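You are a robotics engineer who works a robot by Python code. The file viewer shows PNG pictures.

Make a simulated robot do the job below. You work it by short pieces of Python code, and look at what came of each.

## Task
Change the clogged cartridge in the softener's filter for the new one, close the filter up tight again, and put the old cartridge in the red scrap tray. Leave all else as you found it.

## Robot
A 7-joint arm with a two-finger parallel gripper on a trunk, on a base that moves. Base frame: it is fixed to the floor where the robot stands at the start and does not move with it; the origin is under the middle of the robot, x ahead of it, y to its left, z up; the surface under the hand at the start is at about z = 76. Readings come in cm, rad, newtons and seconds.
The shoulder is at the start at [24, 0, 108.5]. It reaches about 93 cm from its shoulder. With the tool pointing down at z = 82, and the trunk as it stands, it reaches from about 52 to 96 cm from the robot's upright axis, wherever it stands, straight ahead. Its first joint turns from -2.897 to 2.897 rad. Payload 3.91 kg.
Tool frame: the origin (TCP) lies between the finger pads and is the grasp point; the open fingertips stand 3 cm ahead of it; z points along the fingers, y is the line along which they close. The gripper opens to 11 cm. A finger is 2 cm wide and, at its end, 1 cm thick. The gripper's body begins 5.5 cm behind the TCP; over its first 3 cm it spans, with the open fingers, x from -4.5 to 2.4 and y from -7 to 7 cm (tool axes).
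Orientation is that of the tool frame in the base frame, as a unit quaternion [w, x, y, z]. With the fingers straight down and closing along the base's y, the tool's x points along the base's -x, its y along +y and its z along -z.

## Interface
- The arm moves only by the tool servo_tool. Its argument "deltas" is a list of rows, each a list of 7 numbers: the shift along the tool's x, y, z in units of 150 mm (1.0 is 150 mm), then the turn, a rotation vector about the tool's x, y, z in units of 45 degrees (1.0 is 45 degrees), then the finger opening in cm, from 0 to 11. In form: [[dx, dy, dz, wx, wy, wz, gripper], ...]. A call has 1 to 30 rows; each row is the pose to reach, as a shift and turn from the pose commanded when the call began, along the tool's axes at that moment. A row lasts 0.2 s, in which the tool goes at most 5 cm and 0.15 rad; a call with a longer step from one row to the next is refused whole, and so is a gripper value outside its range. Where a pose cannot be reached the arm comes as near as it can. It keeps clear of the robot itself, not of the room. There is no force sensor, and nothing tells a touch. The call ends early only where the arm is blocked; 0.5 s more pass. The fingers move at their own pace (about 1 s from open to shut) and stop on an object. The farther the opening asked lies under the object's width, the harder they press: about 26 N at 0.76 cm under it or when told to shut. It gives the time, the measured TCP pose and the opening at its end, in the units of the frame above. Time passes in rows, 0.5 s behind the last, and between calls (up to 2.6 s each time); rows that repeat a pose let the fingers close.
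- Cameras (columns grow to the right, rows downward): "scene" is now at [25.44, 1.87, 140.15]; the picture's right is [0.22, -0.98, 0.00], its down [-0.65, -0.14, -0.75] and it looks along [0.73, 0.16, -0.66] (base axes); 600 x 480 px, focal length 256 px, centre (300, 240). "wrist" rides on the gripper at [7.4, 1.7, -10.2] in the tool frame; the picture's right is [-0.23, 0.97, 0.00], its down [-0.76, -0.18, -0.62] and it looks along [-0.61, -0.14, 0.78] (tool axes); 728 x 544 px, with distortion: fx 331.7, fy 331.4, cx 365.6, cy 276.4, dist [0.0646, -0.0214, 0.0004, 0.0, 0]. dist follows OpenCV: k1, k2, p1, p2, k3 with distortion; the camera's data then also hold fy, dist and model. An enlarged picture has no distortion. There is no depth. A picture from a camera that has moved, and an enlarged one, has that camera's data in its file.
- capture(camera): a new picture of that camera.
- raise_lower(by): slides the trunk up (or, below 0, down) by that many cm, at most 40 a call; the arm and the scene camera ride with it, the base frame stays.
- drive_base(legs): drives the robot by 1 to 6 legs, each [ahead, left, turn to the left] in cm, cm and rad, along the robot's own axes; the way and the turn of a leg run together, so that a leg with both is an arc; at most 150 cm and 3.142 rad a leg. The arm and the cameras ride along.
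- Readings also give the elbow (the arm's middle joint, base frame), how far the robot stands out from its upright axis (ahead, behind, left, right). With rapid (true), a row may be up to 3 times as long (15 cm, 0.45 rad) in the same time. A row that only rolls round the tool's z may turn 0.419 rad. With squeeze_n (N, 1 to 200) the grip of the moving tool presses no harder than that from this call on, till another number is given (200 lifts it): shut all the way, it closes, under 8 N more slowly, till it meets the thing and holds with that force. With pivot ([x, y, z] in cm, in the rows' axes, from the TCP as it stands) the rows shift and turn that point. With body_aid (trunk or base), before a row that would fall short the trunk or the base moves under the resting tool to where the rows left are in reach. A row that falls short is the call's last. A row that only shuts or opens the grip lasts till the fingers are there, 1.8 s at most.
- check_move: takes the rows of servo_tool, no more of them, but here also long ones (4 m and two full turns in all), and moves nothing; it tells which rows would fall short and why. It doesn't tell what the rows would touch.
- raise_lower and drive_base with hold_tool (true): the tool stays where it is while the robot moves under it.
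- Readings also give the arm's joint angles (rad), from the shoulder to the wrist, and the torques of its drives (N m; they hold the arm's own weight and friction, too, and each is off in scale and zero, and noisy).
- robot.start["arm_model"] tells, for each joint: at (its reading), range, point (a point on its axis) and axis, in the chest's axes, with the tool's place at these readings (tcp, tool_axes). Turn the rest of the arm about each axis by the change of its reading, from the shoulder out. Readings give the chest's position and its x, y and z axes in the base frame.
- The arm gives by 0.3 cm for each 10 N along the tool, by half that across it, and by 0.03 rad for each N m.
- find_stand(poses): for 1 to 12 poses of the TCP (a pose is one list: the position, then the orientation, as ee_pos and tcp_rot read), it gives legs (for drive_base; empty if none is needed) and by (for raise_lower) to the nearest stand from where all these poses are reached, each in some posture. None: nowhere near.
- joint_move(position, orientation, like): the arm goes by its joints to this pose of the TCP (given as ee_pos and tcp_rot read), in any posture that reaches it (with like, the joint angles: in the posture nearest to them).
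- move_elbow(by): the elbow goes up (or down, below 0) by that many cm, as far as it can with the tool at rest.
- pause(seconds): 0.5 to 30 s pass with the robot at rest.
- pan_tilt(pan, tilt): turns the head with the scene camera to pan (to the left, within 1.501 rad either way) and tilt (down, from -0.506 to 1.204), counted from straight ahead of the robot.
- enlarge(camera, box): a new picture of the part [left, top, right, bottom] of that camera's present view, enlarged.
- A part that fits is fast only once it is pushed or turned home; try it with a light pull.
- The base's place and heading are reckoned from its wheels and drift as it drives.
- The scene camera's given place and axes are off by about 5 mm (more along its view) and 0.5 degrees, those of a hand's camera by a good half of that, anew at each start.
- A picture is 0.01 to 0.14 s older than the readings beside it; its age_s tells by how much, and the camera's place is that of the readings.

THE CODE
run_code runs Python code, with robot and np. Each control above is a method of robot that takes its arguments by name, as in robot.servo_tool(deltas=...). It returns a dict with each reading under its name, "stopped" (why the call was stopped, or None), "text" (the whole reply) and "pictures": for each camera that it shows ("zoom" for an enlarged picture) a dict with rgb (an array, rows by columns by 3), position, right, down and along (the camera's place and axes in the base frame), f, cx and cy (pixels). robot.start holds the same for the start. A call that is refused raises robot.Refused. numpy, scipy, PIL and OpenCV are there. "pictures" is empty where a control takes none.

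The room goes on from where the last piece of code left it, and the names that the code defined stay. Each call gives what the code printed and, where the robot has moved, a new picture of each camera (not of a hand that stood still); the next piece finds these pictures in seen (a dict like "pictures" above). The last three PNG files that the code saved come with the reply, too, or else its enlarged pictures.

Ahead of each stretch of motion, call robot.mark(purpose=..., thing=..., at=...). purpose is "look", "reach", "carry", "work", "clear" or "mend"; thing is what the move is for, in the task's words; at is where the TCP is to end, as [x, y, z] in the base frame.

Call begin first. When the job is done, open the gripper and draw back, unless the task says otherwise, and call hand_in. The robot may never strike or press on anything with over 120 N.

Request:
begin()

```text
The code runs in /workdir/runs/start0.
time: 0.0
ee_pos: [55.29, -3.47, 118.46]
tcp_rot: [0.0, 0.0, 1.0, 0.0]
opening: 11.04
joint angles: [-0.99, 1.881, 0.85, 2.04, 0.909, 2.007, 1.822]
joint torques: [1.49, 12.44, -5.36, -2.79, -0.05, 0.02, 0.13]
elbow: [44.64, 26.58, 121.64]
trunk travel left (down, up): [-60.0, 8.2]
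robot x, y, heading: [-0.0, -0.31, 0.001]
stands out: [59.7, 34.0, 34.0, 34.0]
chest position: [13.97, 0.02, 108.47]
chest axes: [[1.0, 0.0, 0.0], [0.0, 1.0, 0.0], [0.0, 0.0, 1.0]]
head pan, tilt: [0.218, 0.728]
at 0 s; pictures: scene, wrist
```

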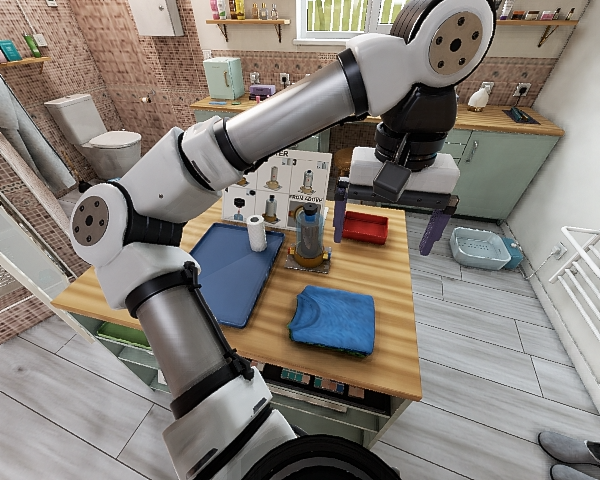

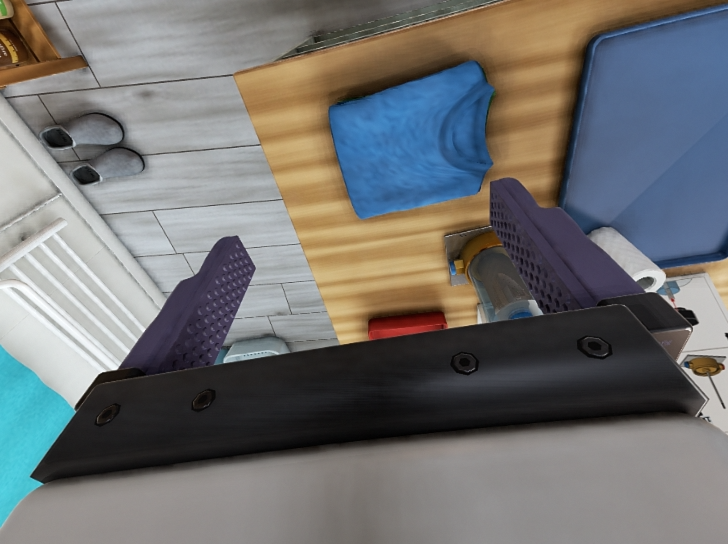

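```python
from PIL import Image
print(robot.start.keys())
print(robot.start['arm_model'])
r=robot.enlarge(camera='scene',box=[215,140,345,244])
Image.fromarray(r['pictures']['zoom']['rgb']).save('a.png')
r=robot.enlarge(camera='scene',box=[260,190,370,278])
Image.fromarray(r['pictures']['zoom']['rgb']).save('b.png')
print({k:v for k,v in r['pictures']['zoom'].items() if k!='rgb'})
r=robot.enlarge(camera='wrist',box=[420,200,728,430])
Image.fromarray(r['pictures']['zoom']['rgb']).save('c.png')
```

```text
dict_keys(['stopped', 'text', 'time', 'ee_pos', 'tcp_rot', 'opening', 'joint angles', 'joint torques', 'elbow', 'trunk travel left (down, up)', 'robot x, y, heading', 'stands out', 'chest position', 'chest axes', 'head pan, tilt', 'pictures', 'arm_model'])
{'at': [-0.98908, 1.88129, 0.84998, 2.03977, 0.90984, 2.00661, 1.8216], 'range': [[-2.86234, 2.86234], [-1.15192, 2.16421], [-2.56563, 2.56563], [0.03491, 2.56563], [-2.86234, 2.86234], [-2.00713, 2.00713], [-3.00197, 3.00197]], 'point': [[10.0, 0.0, 10.0], [10.0, 0.0, 0.0], [15.65, 8.59, 3.3], [30.66, 26.59, 13.22], [35.72, 18.05, 20.05], [41.22, -3.44, 30.39], [41.22, -3.45, 23.39]], 'axis': [[0.0, 0.0, -1.0], [0.8355, -0.5495, 0.0], [0.5232, 0.7956, 0.3056], [0.6776, -0.1708, -0.7154], [0.2247, -0.8781, 0.4225], [0.9688, 0.248, 0.0002], [0.0003, -0.0002, -1.0]], 'slides': [False, False, False, False, False, False, False], 'tcp': [41.22, -3.45, 9.89], 'tool_axes': [[-1.0, 0.0002, -0.0003], [0.0002, 1.0, -0.0002], [0.0003, -0.0002, -1.0]]}
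{'position': array([ 25.44,   1.87, 140.15]), 'right': array([ 0.2156, -0.9765,  0.    ]), 'down': array([-0.6493, -0.1434, -0.7469]), 'along': array([ 0.7293,  0.161 , -0.6649]), 'f': 1396.7, 'cx': 218.2, 'cy': 272.7, 'age_s': 0.121}
at 0 s; pictures: a.png, b.png, c.png
```

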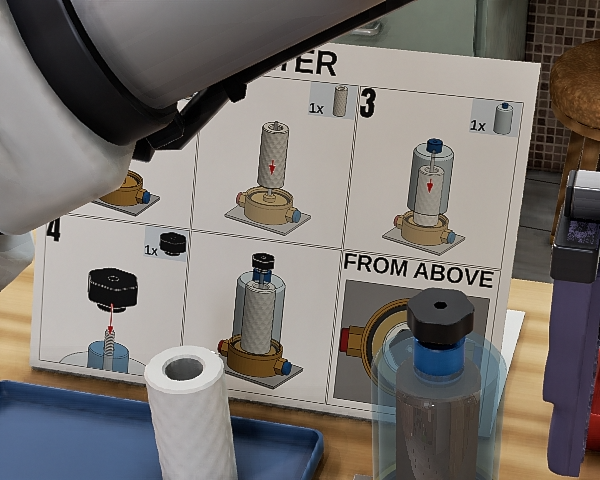

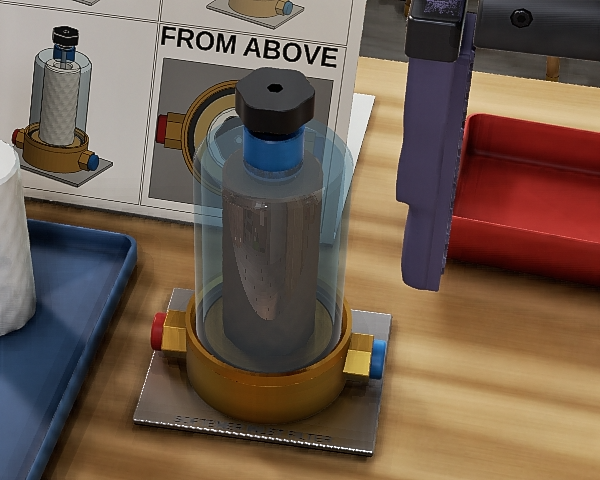

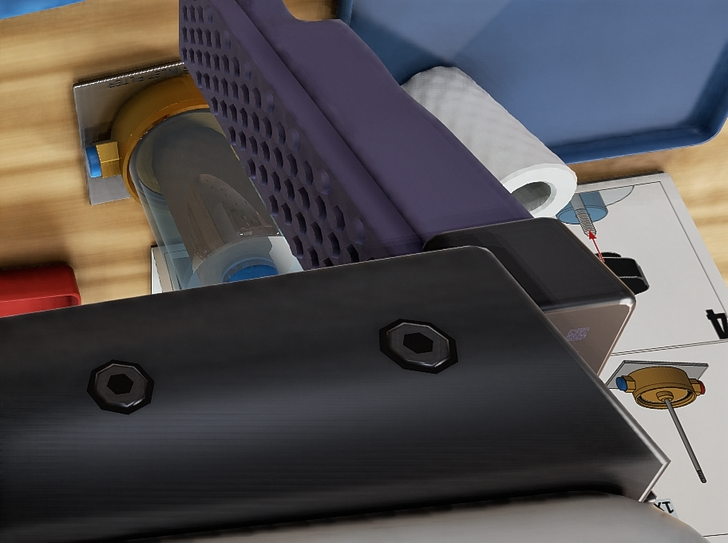

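```python
def zoom(cam,box,name):
    r=robot.enlarge(camera=cam,box=box)
    p=r['pictures']['zoom']
    Image.fromarray(p['rgb']).save(name)
    return p
z1=zoom('scene',[220,170,290,226],'a.png')
z2=zoom('scene',[270,150,345,210],'b.png')
z3=zoom('scene',[275,190,345,246],'c.png')
```

```text
at 0 s; pictures: a.png, b.png, c.png
```

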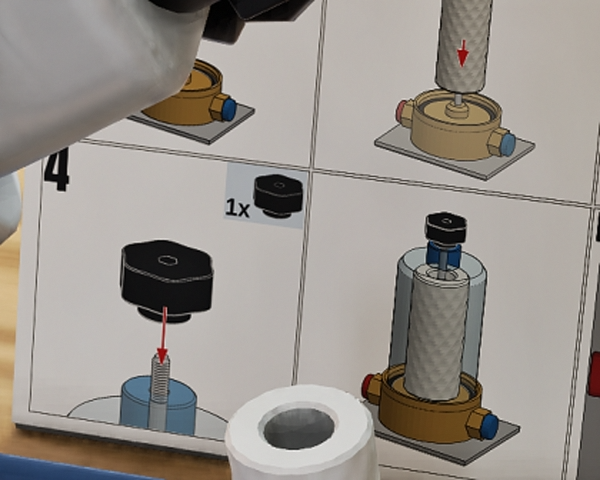

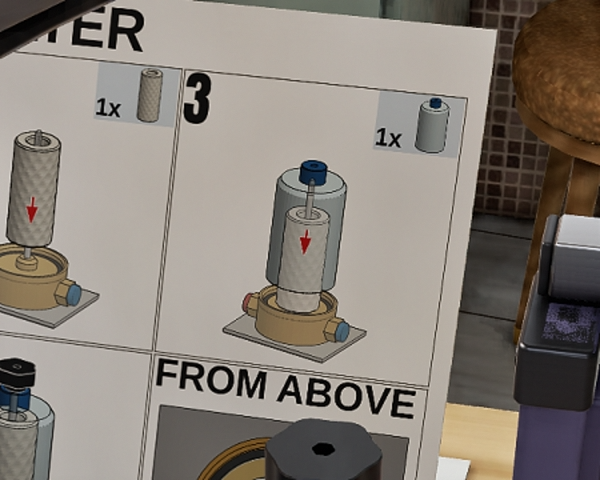

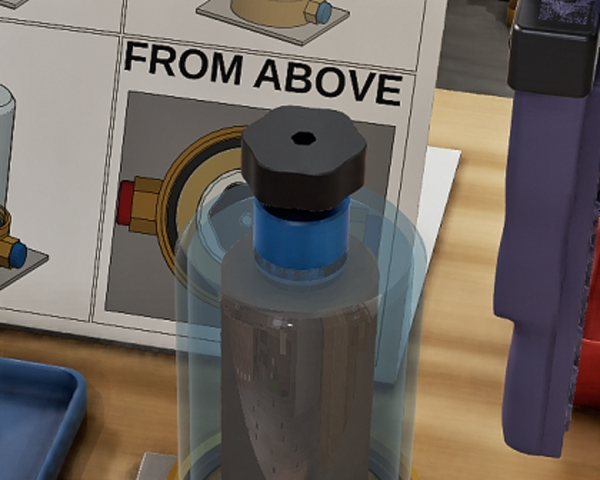

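```python
import cv2
from scipy.spatial.transform import Rotation as R
def ray(p,u,v):
    if 'dist' in p and p['dist'] is not None:
        K=np.array([[p['f'],0,p['cx']],[0,p.get('fy',p['f']),p['cy']],[0,0,1]])
        x,y=cv2.undistortPoints(np.array([[[u,v]]],float),K,np.array(p['dist'],float))[0,0]
    else:
        x=(u-p['cx'])/p['f'];y=(v-p['cy'])/p['f']
    d=np.array(p['along'])+x*np.array(p['right'])+y*np.array(p['down'])
    return np.array(p['position'],float),d/np.linalg.norm(d)
def onz(p,u,v,z):
    o,d=ray(p,u,v);return o+d*(z-o[2])/d[2]
def proj(p,X):
    X=np.atleast_2d(np.array(X,float))-np.array(p['position'])
    c=np.c_[X@p['right'],X@p['down'],X@p['along']]
    if 'dist' in p and p['dist'] is not None:
        K=np.array([[p['f'],0,p['cx']],[0,p.get('fy',p['f']),p['cy']],[0,0,1]])
        return cv2.projectPoints(c,np.zeros(3),np.zeros(3),K,np.array(p['dist'],float))[0][:,0]
    return np.c_[p['cx']+p['f']*c[:,0]/c[:,2],p['cy']+p['f']*c[:,1]/c[:,2]]
def tri(*rays):
    A=np.zeros((3,3));b=np.zeros(3)
    for o,d in rays:
        M=np.eye(3)-np.outer(d,d);A+=M;b+=M@o
    X=np.linalg.solve(A,b)
    return X,[np.linalg.norm(np.cross(X-o,d)) for o,d in rays]
S0=robot.start['pictures']['scene'];W0=robot.start['pictures']['wrist']
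print({k:v for k,v in W0.items() if k!='rgb'})
zb=zoom('scene',[260,190,370,278],'a.png')
zc=zoom('wrist',[420,200,728,430],'b.png')
# plate corners
print('plate near right', tri(ray(zb,376,452),ray(zc,75,85)))
print('plate far right', tri(ray(zb,392,314),ray(zc,90,203)))
print('blue port', tri(ray(zb,381,359),ray(zc,92,160)))
print('table corner', tri(ray(S0,421.5,397),ray(W0,234,73)))
for n,uv in dict(nl=(134,420),nr=(376,452),fr=(392,314),fl=(171,289)).items(): print(n,onz(zb,*uv,76.4))
za=zoom('scene',[215,170,345,274],'c.png')
```

```text
{'position': array([ 47.91,  -1.7 , 128.55]), 'right': array([2.276e-01, 9.738e-01, 5.000e-04]), 'down': array([ 0.7604, -0.1781,  0.6247]), 'along': array([ 0.6083, -0.1418, -0.7809]), 'f': 331.7, 'cx': 365.6, 'cy': 276.4, 'fy': 331.4, 'dist': array([ 0.0646, -0.0214,  0.0004,  0.    ,  0.    ]), 'model': 'radial', 'age_s': 0.099}
plate near right (array([83.82015631,  5.02034887, 74.18896823]), [np.float64(0.3995514038120113), np.float64(0.39955140381200416)])
plate far right (array([97.43400034,  5.54335647, 73.27806828]), [np.float64(0.2949861637223966), np.float64(0.294986163722403)])
blue port (array([90.53409749,  5.65340017, 75.65078329]), [np.float64(0.3661711342079548), np.float64(0.36617113420794595)])
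table corner (array([ 51.0166287 , -21.16089932,  73.91657577]), [np.float64(0.012916001087394574), np.float64(0.012916001087396352)])
nl [80.97385825 19.42144415 76.4       ]
nr [81.60843653  4.5737065  76.4       ]
fr [93.8245665   5.14087817 76.4       ]
fl [93.05312653 20.07144992 76.4       ]
at 0 s; pictures: a.png, b.png, c.png
```

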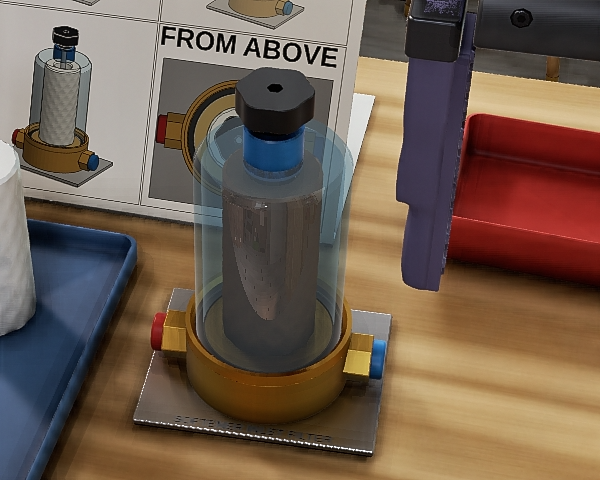

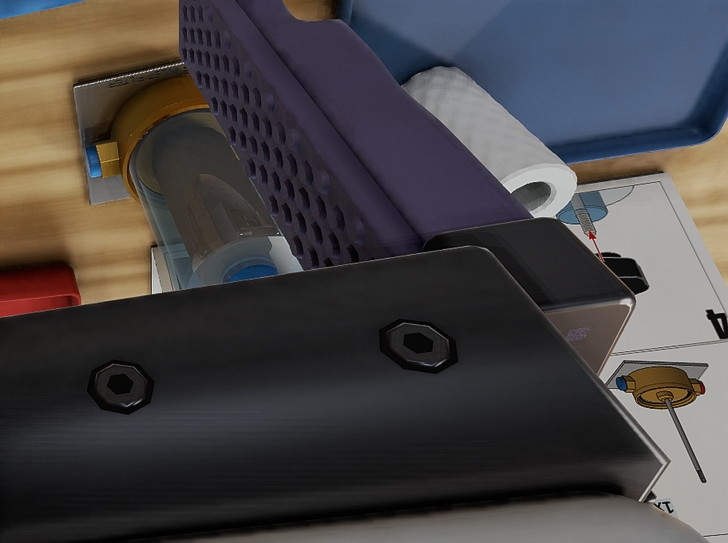

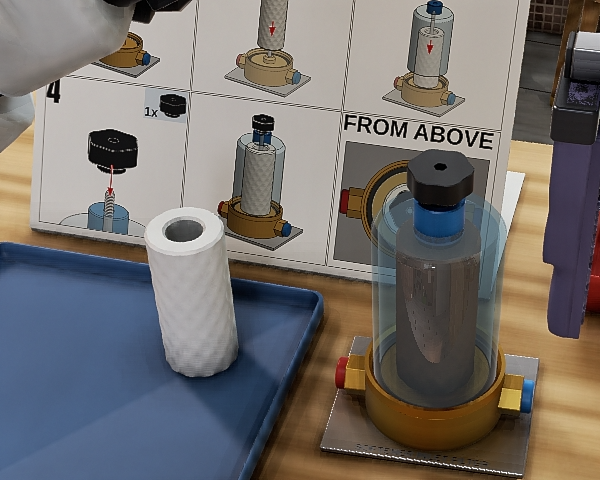

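```python
for z in (74,76):
    print('z',z)
    for n,uv in dict(tnr=(421.5,397),tnl=(51,303),tfr=(404,210),trayNR=(243,328),trayFR=(286,233),trayFL=(213,223),redNL=(340,238),redNR=(386,246),redFR=(388,216),shirtNL=(289,343),shirtNR=(371,360),shirtFR=(375,296),shirtFL=(303,287),cardL=(222,220),cardR=(318,230)).items():
        print(n,onz(S0,*uv,z).round(1))
def atrange(p,u,v,xy):
    o,d=ray(p,u,v); t=((np.array(xy)-o[:2])@d[:2])/(d[:2]@d[:2]); return o+t*d
for z in (74.5,76.4):
    c=np.mean([onz(zb,*uv,z) for uv in [(134,420),(376,452),(392,314),(171,289)]],axis=0)
    print(c, atrange(zb,275,88,c[:2]))
    print('new base',onz(za,201,351,z), atrange(za,184,229,onz(za,201,351,z)[:2]))
zoom('scene',[320,195,410,267],'a.png')
zoom('scene',[160,200,320,340],'b.png')
zoom('scene',[130,300,440,480],'c.png')
```

```text
z 74
tnr [ 51.  -21.1  74. ]
tnl [53.5 85.7 74. ]
tfr [127.7 -23.2  74. ]
trayNR [58.3 25.5 74. ]
trayFR [100.9  24.3  74. ]
trayFL [100.6  55.9  74. ]
redNL [102.5   2.8  74. ]
redNR [101.7 -14.6  74. ]
redFR [121.5 -16.   74. ]
shirtNL [56.9 11.8 74. ]
shirtNR [57.  -9.7 74. ]
shirtFR [ 77.4 -10.6  74. ]
shirtFL [76. 12. 74.]
cardL [103.3  53.1  74. ]
cardR [105.5  12.1  74. ]
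z 76
tnr [ 50.2 -20.4  76. ]
tnl [52.6 83.1 76. ]
tfr [124.6 -22.4  76. ]
trayNR [57.3 24.8 76. ]
trayFR [98.6 23.6 76. ]
trayFL [98.3 54.2 76. ]
redNL [100.2   2.8  76. ]
redNR [ 99.4 -14.1  76. ]
redFR [118.6 -15.5  76. ]
shirtNL [55.9 11.5 76. ]
shirtNR [56.1 -9.3 76. ]
shirtFR [ 75.8 -10.2  76. ]
shirtFL [74.4 11.7 76. ]
cardL [101.   51.5  76. ]
cardR [103.1  11.8  76. ]
[89.2106047  12.61278031 74.5       ] [89.19200892 12.72202431 96.34549842]
new base [90.75764173 32.2329804  74.5       ] [90.7867071  32.170297   86.90208343]
[87.36499695 12.30186969 76.4       ] [87.34693935 12.40795201 97.61326008]
new base [88.86726063 31.35423459 76.4       ] [88.89548481 31.29336533 88.44315032]
at 0 s; pictures: a.png, b.png, c.png
```

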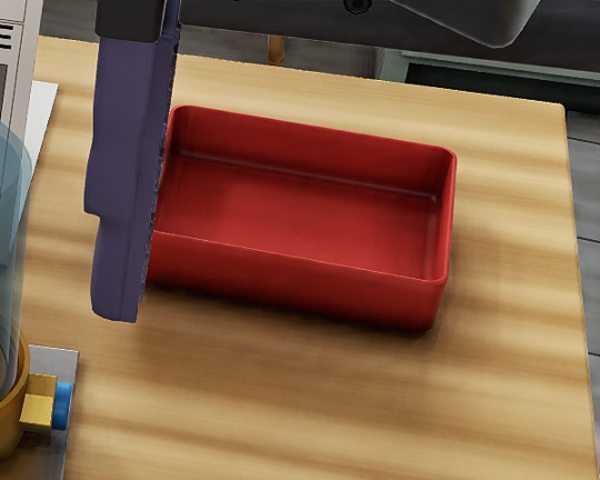

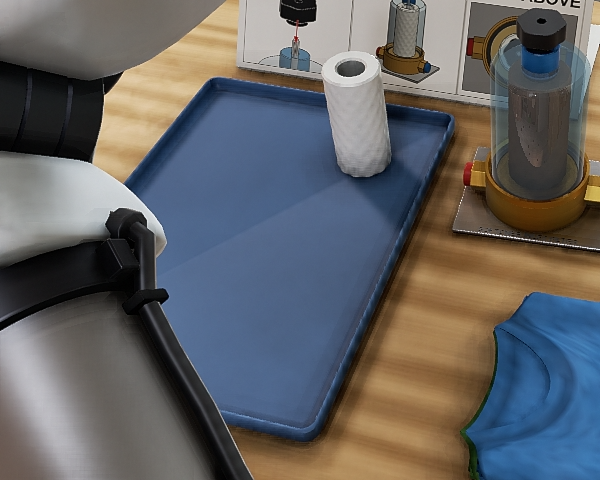

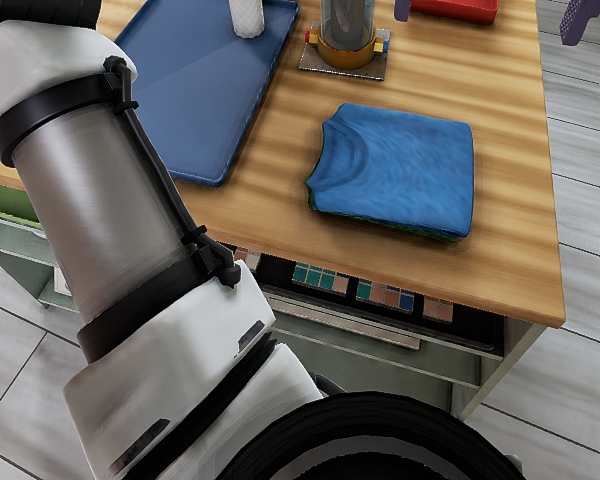

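```python
zr=zoom('scene',[320,195,410,267],'a.png')
for z in (75,):
    print('bottom near right',onz(zr,432,331,z), 'bottom near left', onz(zr,150,286,z))
    b=onz(zr,432,331,z)
    t=atrange(zr,443,281,b[:2]);print('rim',t)
    for uv in [(443,281),(457,150),(172,106),(155,232)]: print(onz(zr,*uv,t[2]))
print('red rim tri',tri(ray(zr,443,281),ray(W0,369,320)))
print('card top',[atrange(S0,332,153,(x,9)).round(1) for x in (105,108,112)])
qd=[0,0,1,0]
poses=[[88.3,12.5,96]+qd,[88.3,12.5,118]+qd,[105,-6,87]+qd,[105,-6,97]+qd,[90,32,86]+qd,[75,38,93]+qd,[72,30,78]+qd]
print(robot.find_stand(poses=poses)['text'])
AM=robot.start['arm_model']
def fk(q,chest=None,pts=False):
    T=np.eye(4);P=[]
    for i in range(7):
        a=np.array(AM['axis'][i]);a=a/np.linalg.norm(a);p=np.array(AM['point'][i])
        P.append(T[:3,:3]@p+T[:3,3])
        Ri=R.from_rotvec(a*(q[i]-AM['at'][i])).as_matrix()
        Ti=np.eye(4);Ti[:3,:3]=Ri;Ti[:3,3]=p-Ri@p
        T=T@Ti
    pos=T[:3,:3]@np.array(AM['tcp'])+T[:3,3];rot=T[:3,:3]@np.array(AM['tool_axes']).T
    if chest is not None: pos=pos+chest;P=[p+chest for p in P]
    return (pos,rot,P) if pts else (pos,rot)
print(fk(robot.start['joint angles'],np.array(robot.start['chest position'])))
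```

```text
bottom near right [101.19518228 -13.97123823  75.        ] bottom near left [101.62972743   1.88206434  75.        ]
rim [101.23549337 -13.77595462  78.65778091]
[101.23549337 -13.77595462  78.65778091]
[113.77895411 -14.96495426  78.65778091]
[114.66918965   2.15178049  78.65778091]
[102.07677096   2.04407344  78.65778091]
red rim tri (array([ 86.19053612, -10.36699298,  90.87876724]), [np.float64(0.2982300894473072), np.float64(0.2982300894473137)])
card top [array([105. ,   9. , 106.7]), array([108. ,   9.3, 105.4]), array([111.9,   9.6, 103.7])]
legs: [[15.0, 7.5, 0.0]]
by: 0.0
(array([ 55.17299467,  -3.39614708, 118.35106894]), array([[-9.99999822e-01,  1.93298680e-04, -6.70163255e-04],
       [ 1.93417339e-04,  1.00000002e+00, -8.73925639e-05],
       [ 6.70186341e-04, -8.75821214e-05, -9.99999837e-01]]))
at 0 s; pictures: scene, wrist, a.png
```

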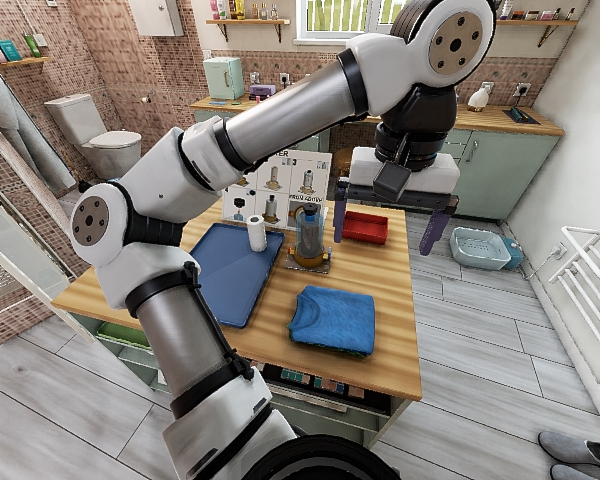

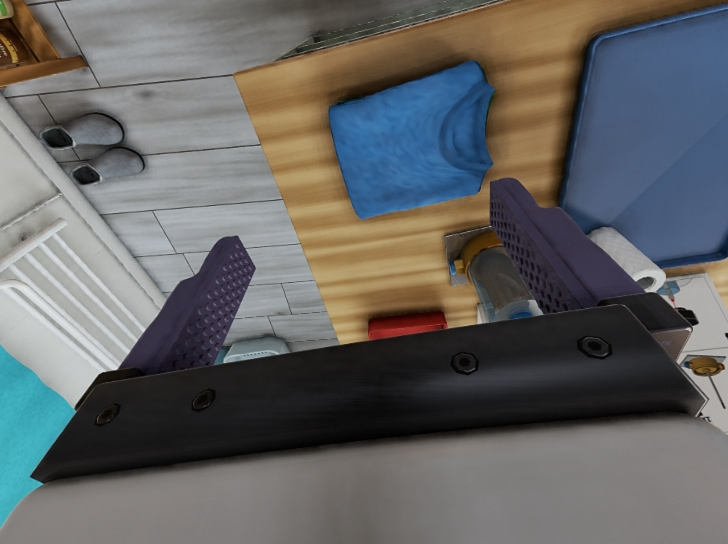

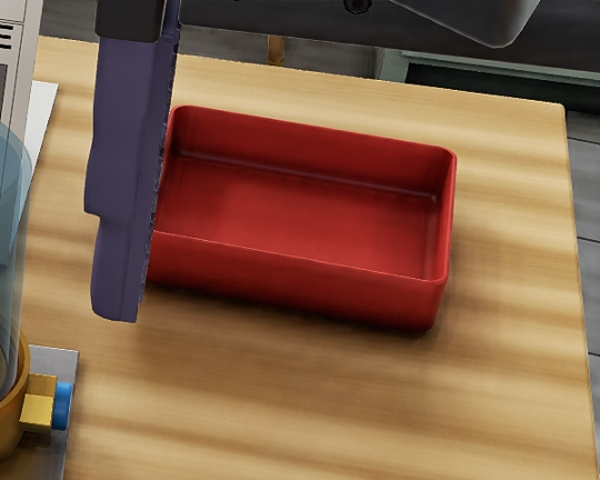

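```python
print('shelf foot',onz(S0,367,449,0),onz(S0,150,387,0))
LOG=[]
def show(r):
    print({k:r[k] for k in ('stopped','time','ee_pos','tcp_rot','opening','joint angles','joint torques','elbow','robot x, y, heading','chest position') if k in r})
    global last
    last=r;LOG.append({k:v for k,v in r.items() if k!='pictures'})
robot.mark(purpose='reach',thing='filter knob',at=[68.3,-3.5,118.5])
r=robot.drive_base(legs=[[13,0,0]])
show(r)
```

```text
shelf foot [ 53.57246942 -21.38821147   0.        ] [54.95698861 85.25052398  0.        ]
{'stopped': None, 'time': 1.6, 'ee_pos': [68.23, -3.68, 118.35], 'tcp_rot': [0.0, 0.002, 1.0, -0.001], 'opening': 11.04, 'joint angles': [-0.99, 1.881, 0.85, 2.04, 0.909, 2.007, 1.822], 'joint torques': [1.35, 12.19, -5.3, -3.0, -0.08, 0.08, 0.16], 'elbow': [57.74, 26.61, 121.98], 'robot x, y, heading': [12.66, -0.24, -0.002], 'chest position': [26.96, -0.16, 108.44]}
at 2 s; pictures: scene, wrist
```

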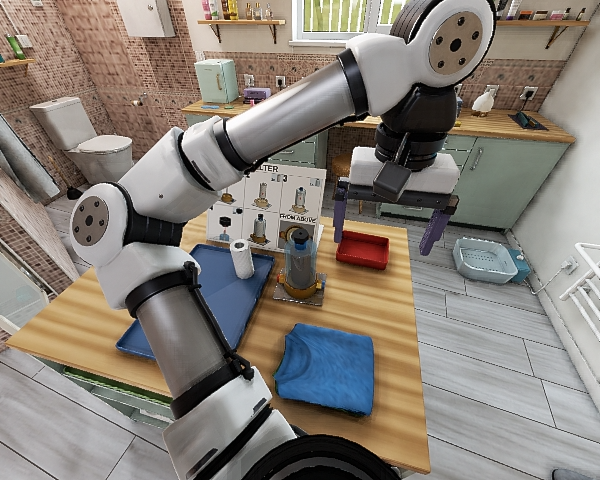

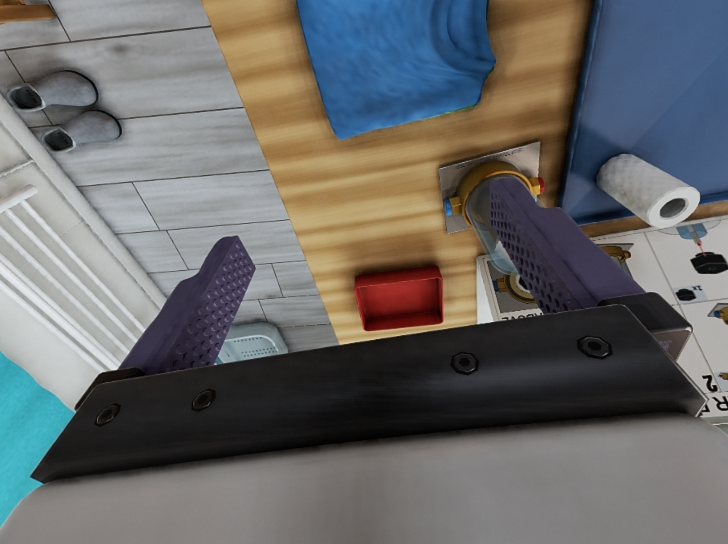

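```python
S1=seen['scene'];W1=seen['wrist']
s1a=zoom('scene',[245,220,355,308],'a.png')
s1b=zoom('scene',[275,220,325,260],'b.png')
w1a=zoom('wrist',[430,125,720,342],'c.png')
s1c=robot.enlarge(camera='scene',box=[212,233,275,283])['pictures']['zoom']
s1r=robot.enlarge(camera='scene',box=[325,220,400,280])['pictures']['zoom']
w1r=robot.enlarge(camera='wrist',box=[340,250,460,340])['pictures']['zoom']
```

```text
at 2 s; pictures: a.png, b.png, c.png
```

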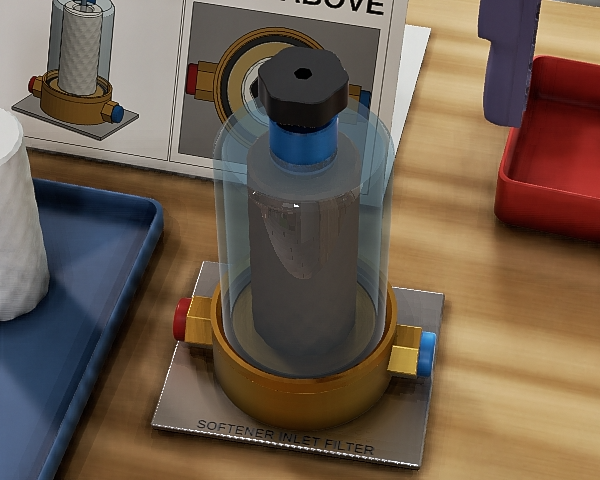

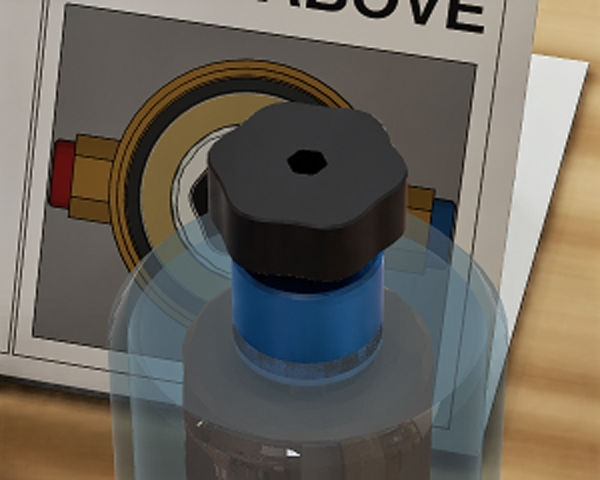

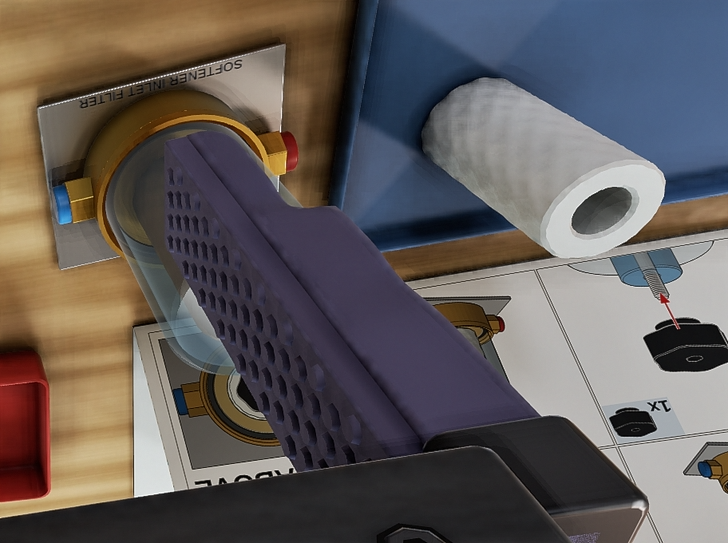

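```python
for p,n in ((s1c,'a.png'),(s1r,'b.png'),(w1r,'c.png')): Image.fromarray(p['rgb']).save(n)
```

```text
at 2 s; pictures: a.png, b.png, c.png
```

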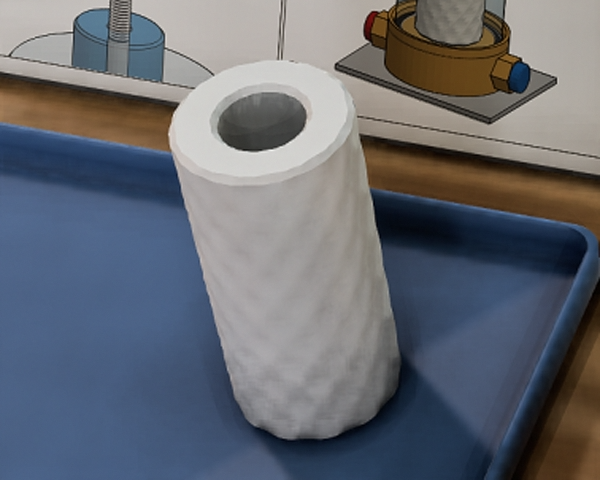

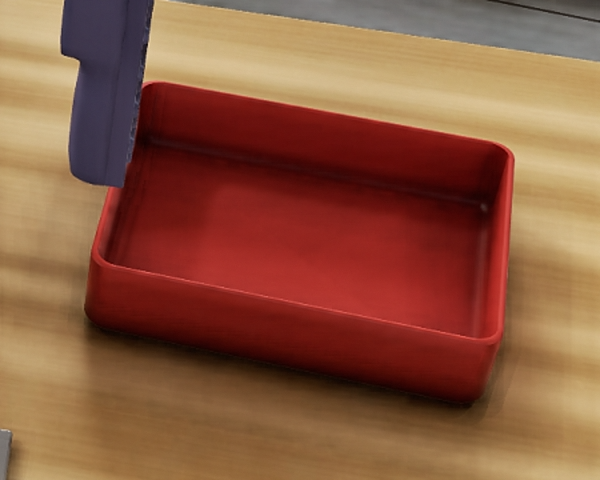

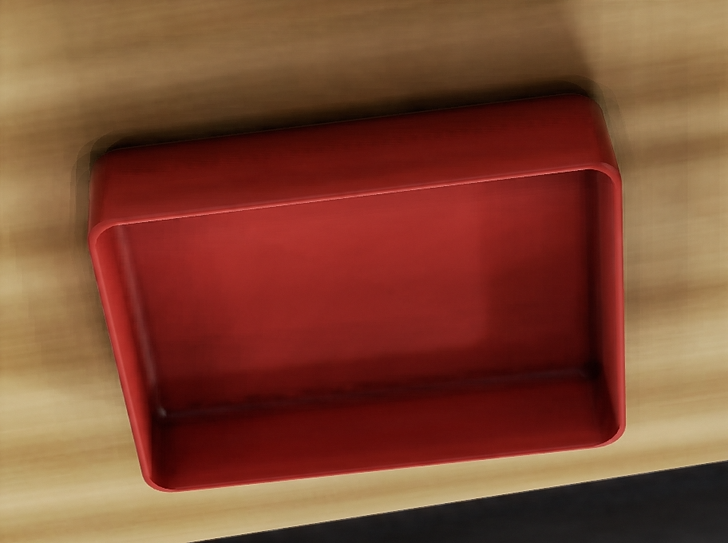

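```python
np.set_printoptions(precision=3,suppress=True,linewidth=150)
print('knob top scene-scene',tri(ray(z3,302,138),ray(s1b,307,162)))
print('plate nr ss',tri(ray(zb,376,452),ray(s1a,419,467)),'ww',tri(ray(zc,75,85),ray(w1a,38,108)))
print('plate fr ss',tri(ray(zb,392,314),ray(s1a,444,293)),'ww',tri(ray(zc,90,203),ray(w1a,59,268)))
print('plate nl ss',tri(ray(zb,134,420),ray(s1a,152,425)),'sw',tri(ray(s1a,152,425),ray(w1a,285,44)))
print('cart top ss',tri(ray(za,184,229),ray(s1c,263,121)),'ww',tri(ray(zc,533,195),ray(w1a,603,210)),'sw',tri(ray(s1c,263,121),ray(w1a,603,210)))
print('table corner',tri(ray(S0,421.5,397),ray(S1,430.5,472)))
for z in (96,):
    for uv in [(210,160),(238,113),(300,102),(365,114),(407,160),(378,210),(330,226),(232,205),(307,162)]:
        print(uv,onz(s1b,*uv,z))
```

```text
knob top scene-scene (array([88.434, 12.567, 96.852]), [np.float64(0.08435136382421392), np.float64(0.08435136382421511)])
plate nr ss (array([81.811,  4.637, 76.175]), [np.float64(0.05328363155432322), np.float64(0.05328363155432058)]) ww (array([83.369,  5.157, 75.207]), [np.float64(0.09454477895269836), np.float64(0.09454477895269978)])
plate fr ss (array([94.784,  5.143, 75.503]), [np.float64(0.043798432156600536), np.float64(0.043798432156598545)]) ww (array([95.424,  5.392, 75.765]), [np.float64(0.06674075170852858), np.float64(0.0667407517085275)])
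plate nl ss (array([82.038, 19.726, 75.17 ]), [np.float64(0.03259028447082685), np.float64(0.0325902844708267)]) sw (array([82.998, 20.339, 74.182]), [np.float64(0.41206100345134833), np.float64(0.412061003451349)])
cart top ss (array([89.395, 31.432, 87.985]), [np.float64(0.10605732327051136), np.float64(0.10605732327049933)]) ww (array([91.057, 32.979, 87.327]), [np.float64(0.14002946009202544), np.float64(0.1400294600920345)]) sw (array([90.114, 31.84 , 87.823]), [np.float64(0.5017197622742269), np.float64(0.5017197622742231)])
table corner (array([ 50.46 , -20.723,  75.38 ]), [np.float64(0.0798770054248081), np.float64(0.07987700542480107)])
(210, 160) [89.003 14.813 96.   ]
(238, 113) [90.739 14.58  96.   ]
(300, 102) [91.423 13.293 96.   ]
(365, 114) [91.317 11.765 96.   ]
(407, 160) [89.936 10.534 96.   ]
(378, 210) [88.142 10.835 96.   ]
(330, 226) [87.402 11.75  96.   ]
(232, 205) [87.625 13.986 96.   ]
(307, 162) [89.395 12.691 96.   ]
at 2 s; pictures: none, as the robot has not moved
```

```python
def q2R(q): return R.from_quat([q[1],q[2],q[3],q[0]])
def R2q(r): x,y,z,w=r.as_quat();return [w,x,y,z]
R0=q2R([0,0,1,0])
def down(psi): return R.from_rotvec([0,0,psi])*R0
def yaw_of(r):
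    x=r.as_matrix()[:,0];return np.arctan2(-x[1],-x[0])
cmd=dict(p=np.array(last['ee_pos'],float),R=q2R(last['tcp_rot']),g=11.0,psi=yaw_of(q2R(last['tcp_rot'])))
def rows_of(poses):
    out=[]
    for p,r,g in poses:
        d=cmd['R'].inv().apply(np.array(p)-cmd['p'])/15.0
        w=(cmd['R'].inv()*r).as_rotvec()/(np.pi/4)
        out.append([float(v) for v in (*d,*w,g)])
    return out
def path(way,v=3.5,w=0.13,smooth=True):
    """way: list of (p,psi,g). returns list of (p,psi,g) rows along a corner-rounded polyline"""
    P=np.array([[*cmd['p'],cmd['psi'],cmd['g']]]+[[*p,psi,g] for p,psi,g in way],float)
    seg=np.maximum(np.linalg.norm(np.diff(P[:,:3],axis=0),axis=1)/v,np.abs(np.diff(P[:,3]))/w)
    seg=np.maximum(seg,1e-3)
    T=np.r_[0,np.cumsum(seg)]
    n=int(np.ceil(T[-1]+(1.2 if smooth else 0)))
    n=max(n,1)
    if smooth and n>=3:
        vv=np.ones(n);vv[0]=0.5;vv[-1]=0.35
        if n>4: vv[-2]=0.85
        s=np.cumsum(vv)/vv.sum()*T[-1]
    else: s=np.arange(1,n+1)/n*T[-1]
    Q=np.array([np.interp(s,T,P[:,k]) for k in range(5)]).T
    return [(q[:3],q[3],q[4]) for q in Q]
def run(rows,check=True,**kw):
    poses=[(p,down(psi),g) for p,psi,g in rows]
    d=rows_of(poses)
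    if check:
        c=robot.check_move(deltas=d);print('check:',c['text'][:400])
        if check=='only': return c
    r=robot.servo_tool(deltas=d,**kw)
    cmd.update(p=np.array(rows[-1][0],float),R=down(rows[-1][1]),g=rows[-1][2],psi=rows[-1][1])
    show(r)
    print('err',np.array(r['ee_pos'])-cmd['p'],'rot err',(q2R(r['tcp_rot'])*cmd['R'].inv()).as_rotvec())
    return r
rows=path([((88.8,12.8,107.0),-0.35,8.0)])
print(len(rows))
c=run(rows,check='only');print(c.keys())
```

```text
10
check: every row is in reach
dict_keys(['stopped', 'text', 'every row is in reach', 'pictures'])
at 2 s; pictures: scene, wrist
```

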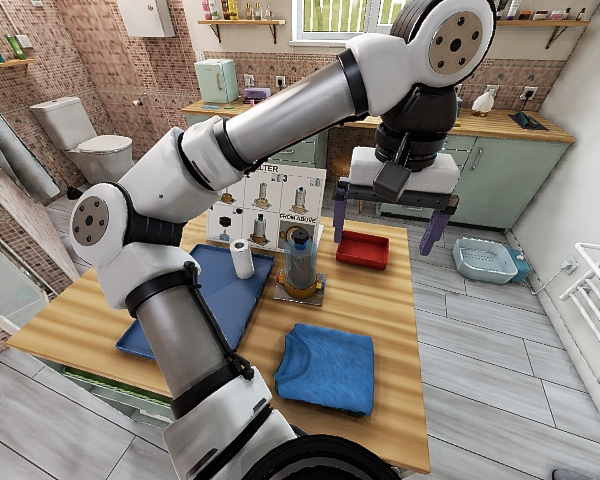

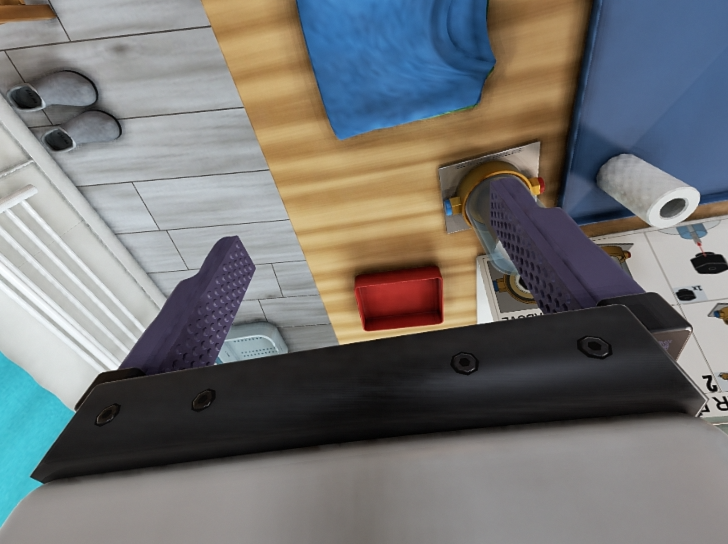

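```python
robot.mark(purpose='reach',thing='filter knob',at=[88.8,12.8,107.0])
r=run(rows,check=False)
W2=robot.capture(camera='wrist')['pictures']['wrist'];r2=r
u,v=proj(W2,[88.8,12.8,96.5])[0];print(u,v)
w2a=zoom('wrist',[int(u-80),int(v-60),int(u+80),int(v+60)],'a.png')
```

```text
{'stopped': None, 'time': 4.2, 'ee_pos': [88.53, 12.8, 107.08], 'tcp_rot': [-0.001, 0.175, 0.985, 0.001], 'opening': 8.44, 'joint angles': [-1.049, 1.806, 1.321, 1.545, 1.333, 1.822, 2.936], 'joint torques': [1.62, 17.21, -7.44, -0.67, 0.03, 0.07, 0.18], 'elbow': [57.53, 28.27, 117.75], 'robot x, y, heading': [12.71, -0.24, -0.002], 'chest position': [26.96, -0.05, 108.46]}
err [-0.27  0.    0.08] rot err [ 0.002  0.002 -0.002]
365.583625060124 166.15210929615174
at 4 s; pictures: scene, wrist, a.png
```

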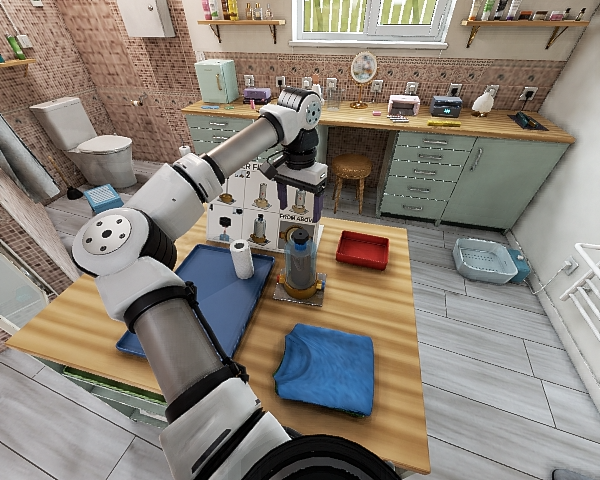

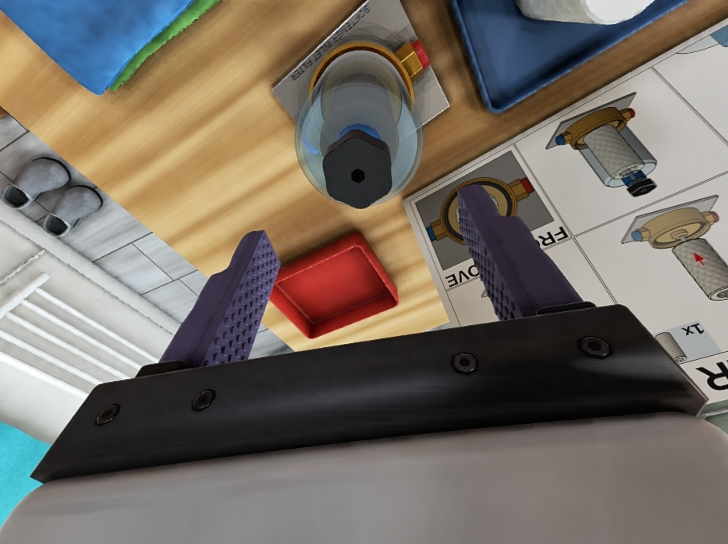

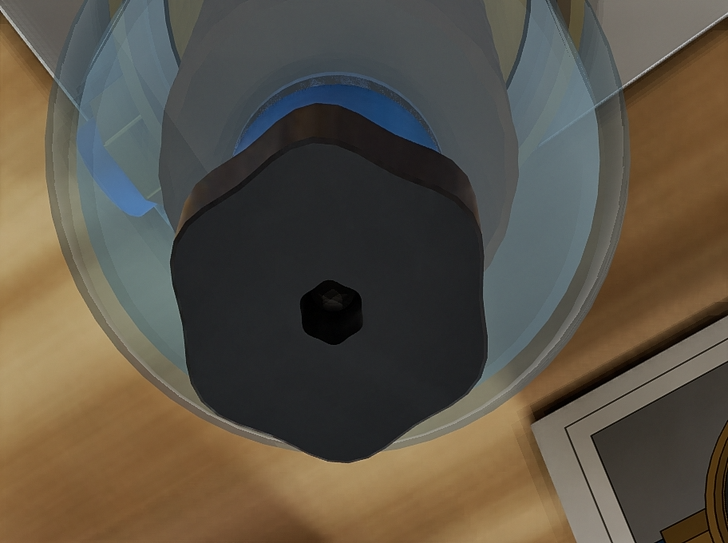

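```python
c=robot.capture(camera='scene');print(c['text'])
print({k:v for k,v in w2a.items() if k!='rgb'})
print({k:v for k,v in W2.items() if k!='rgb'})
print('knob',tri(ray(w2a,331,312),ray(s1b,307,162)))
print('knob3',tri(ray(w2a,331,312),ray(s1b,307,162),ray(z3,302,138)))
lob=[(320,143),(466,208),(486,365),(346,463),(196,392),(175,240)]
for z in (96.0,96.5):
    c0=onz(w2a,331,312,z);print(c0)
    for uv in lob:
        d=onz(w2a,*uv,z)-c0;print(np.hypot(d[0],d[1]).round(2),np.degrees(np.arctan2(d[1],d[0])).round(1))
w2b=zoom('wrist',[250,0,470,165],'a.png')
s2a=zoom('scene',[250,165,350,245],'b.png')
w2c=zoom('wrist',[400,40,728,380],'c.png')
```

```text
taken
{'position': array([ 82.39,  17.01, 117.36]), 'right': array([0.549, 0.836, 0.   ]), 'down': array([ 0.654, -0.43 ,  0.622]), 'along': array([ 0.52 , -0.342, -0.783]), 'f': 1517.2, 'cx': 366.6, 'cy': 770.5, 'age_s': 0.097}
{'position': array([ 82.39,  17.01, 117.36]), 'right': array([0.549, 0.836, 0.   ]), 'down': array([ 0.654, -0.43 ,  0.622]), 'along': array([ 0.52 , -0.342, -0.783]), 'f': 331.7, 'cx': 365.6, 'cy': 276.4, 'fy': 331.4, 'dist': array([ 0.065, -0.021,  0.   ,  0.   ,  0.   ]), 'model': 'radial', 'age_s': 0.097}
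knob (array([88.821, 12.326, 96.697]), [np.float64(0.2650287064677732), np.float64(0.26502870646776394)])
knob3 (array([88.759, 12.451, 96.731]), [np.float64(0.38528809701490774), np.float64(0.15884894360391877), np.float64(0.2528540824766747)])
[89.198 11.923 96.   ]
2.36 149.5
2.41 94.8
2.43 37.2
2.42 -28.6
2.39 -92.2
2.42 -148.9
[89.038 12.042 96.5  ]
2.3 149.5
2.35 94.8
2.37 37.2
2.36 -28.6
2.33 -92.2
2.36 -148.9
at 4 s; pictures: a.png, b.png, c.png
```

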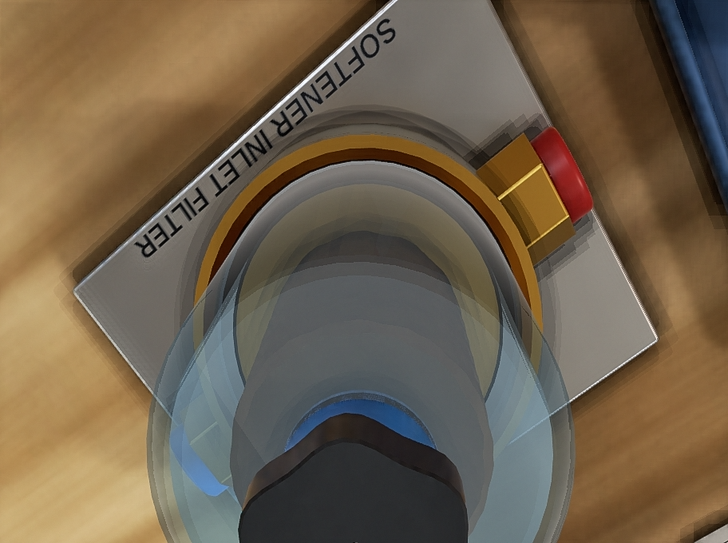

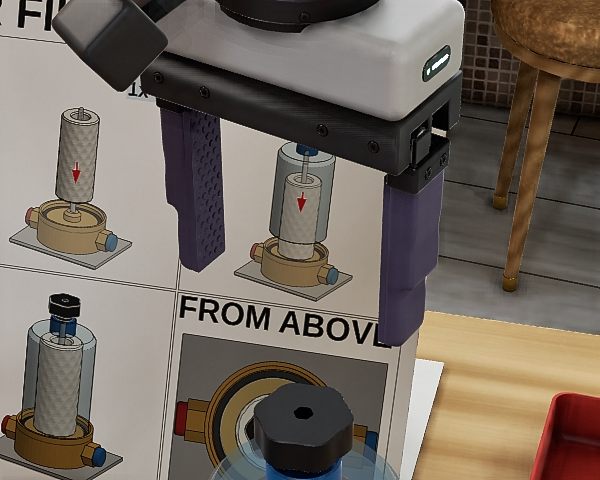

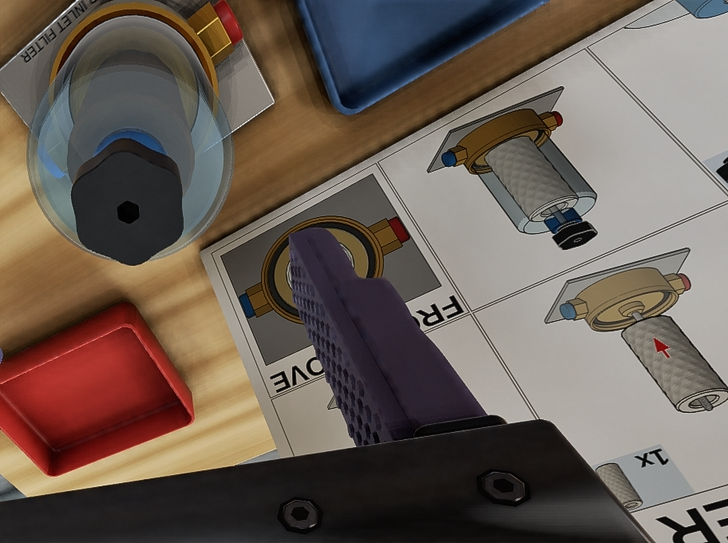

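```python
f2l=zoom('wrist',[225,215,305,275],'a.png')
f2r=zoom('wrist',[435,170,515,230],'b.png')
f2s=zoom('scene',[272,180,332,228],'c.png')
def toolcam(p,r):
    Rt=q2R(r['tcp_rot']);t=np.array(r['ee_pos'])
    q=dict(p);q['position']=Rt.inv().apply(p['position']-t)
    for k in('right','down','along'): q[k]=Rt.inv().apply(p[k])
    return q
print({k:v for k,v in toolcam(W2,r2).items() if k!='rgb'})
print({k:v for k,v in toolcam(W0,robot.start).items() if k!='rgb'})
print(robot.check_move(deltas=[[0,0,0,0,0,0,8]]))
```

```text
{'position': array([  7.238,   1.854, -10.26 ]), 'right': array([-0.228,  0.974,  0.001]), 'down': array([-0.761, -0.177, -0.624]), 'along': array([-0.608, -0.143,  0.781]), 'f': 331.7, 'cx': 365.6, 'cy': 276.4, 'fy': 331.4, 'dist': array([ 0.065, -0.021,  0.   ,  0.   ,  0.   ]), 'model': 'radial', 'age_s': 0.097}
{'position': array([  7.38,   1.77, -10.09]), 'right': array([-0.228,  0.974, -0.001]), 'down': array([-0.76 , -0.178, -0.625]), 'along': array([-0.608, -0.142,  0.781]), 'f': 331.7, 'cx': 365.6, 'cy': 276.4, 'fy': 331.4, 'dist': array([ 0.065, -0.021,  0.   ,  0.   ,  0.   ]), 'model': 'radial', 'age_s': 0.099}
{'stopped': None, 'text': 'every row is in reach', 'every row is in reach': '', 'pictures': {}}
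at 4 s; pictures: scene, wrist, a.png, b.png, c.png
```

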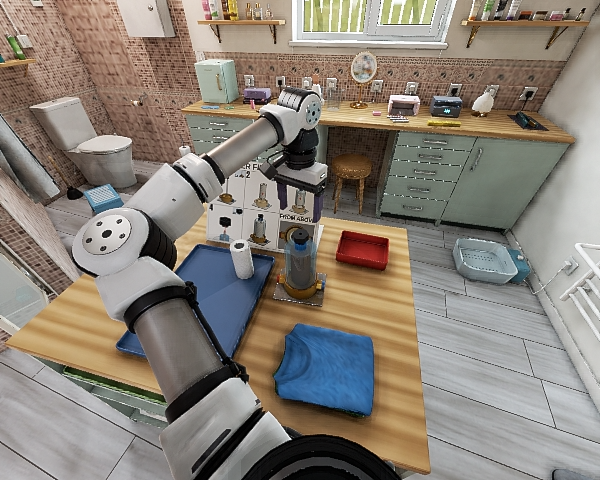

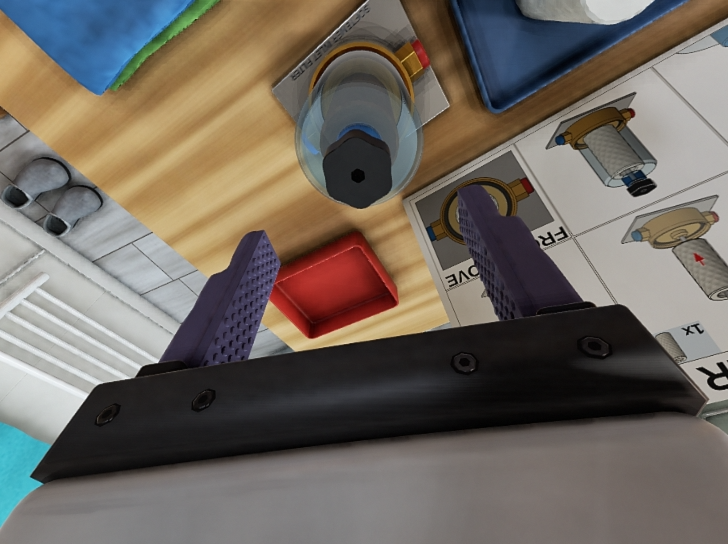

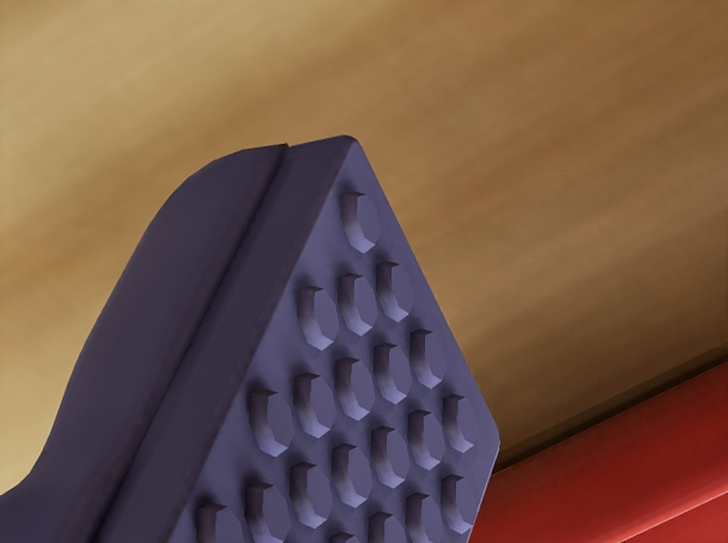

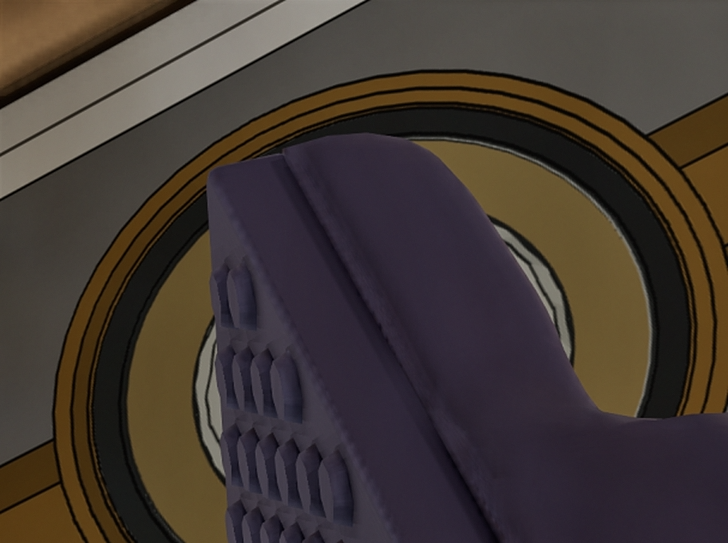

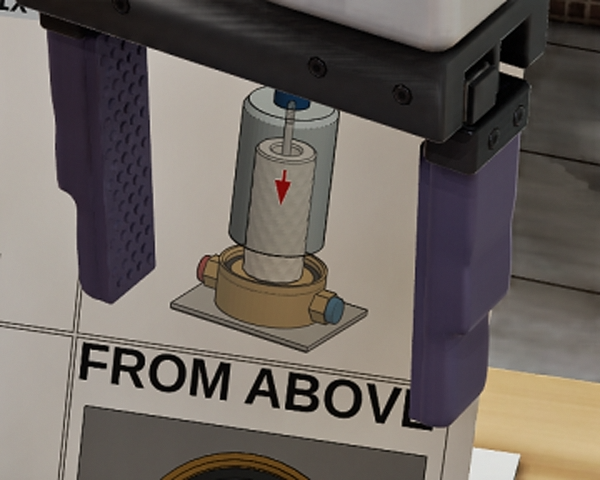

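```python
CAM=np.array([7.4,1.7,-10.2])
def toolcam2(p,pos=CAM):
    q=dict(p);q['position']=np.array(pos);q['right']=np.array([-0.228,0.9737,0.0]);q['down']=np.array([-0.7605,-0.178,-0.6245]);q['along']=np.array([-0.608,-0.1424,0.781]);return q
a=toolcam2(f2l);b=toolcam2(f2r)
for z in (2.7,3.0,3.3):
    print(z,onz(a,352,134,z),onz(a,499,440,z),onz(b,207,168,z))
# screws
w=toolcam2(W2)
sc=[(107.5,414),(203,400),(464,363),(594,347)]
for uv in sc: 
    o,d=ray(w,*uv); print(o+d*(2.4-o[0])/d[0])
# scene camera: predicted fingertip corners
Rt=down(-0.35)
def tcp_from_cam(p):
    Mb=np.array([p['right'],p['down'],p['along']]).T
    t=toolcam2(p);Mt=np.array([t['right'],t['down'],t['along']]).T
    Rt=R.from_matrix(Mb@Mt.T)
    return np.array(p['position'])-Rt.apply(CAM),Rt
t,Rt=tcp_from_cam(W2);print(t,(Rt*down(-0.35).inv()).as_rotvec())
print(tcp_from_cam(W0)[0],tcp_from_cam(W1)[0])
for pt in [(1,4,3),(-1,4,3),(1,-4,3)]:
    print(pt,proj(f2s,t+Rt.apply(pt)))
```

```text
2.7 [ 0.981 -4.453  2.7  ] [-0.941 -4.466  2.7  ] [0.973 4.037 2.7  ]
3.0 [ 0.831 -4.596  3.   ] [-1.135 -4.609  3.   ] [0.824 4.091 3.   ]
3.3 [ 0.682 -4.739  3.3  ] [-1.329 -4.753  3.3  ] [0.674 4.146 3.3  ]
[ 2.4   -4.674 -6.62 ]
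[ 2.4   -2.647 -6.638]
[ 2.4    2.26  -6.648]
[ 2.4    4.278 -6.653]
[ 88.728  12.884 107.138] [ 0.002  0.002 -0.002]
[ 55.314  -3.392 118.351] [ 68.37   -3.56  118.377]
(1, 4, 3) [[114.466 269.708]]
(-1, 4, 3) [[160.187 231.89 ]]
(1, -4, 3) [[392.807 373.765]]
at 4 s; pictures: none, as the robot has not moved
```

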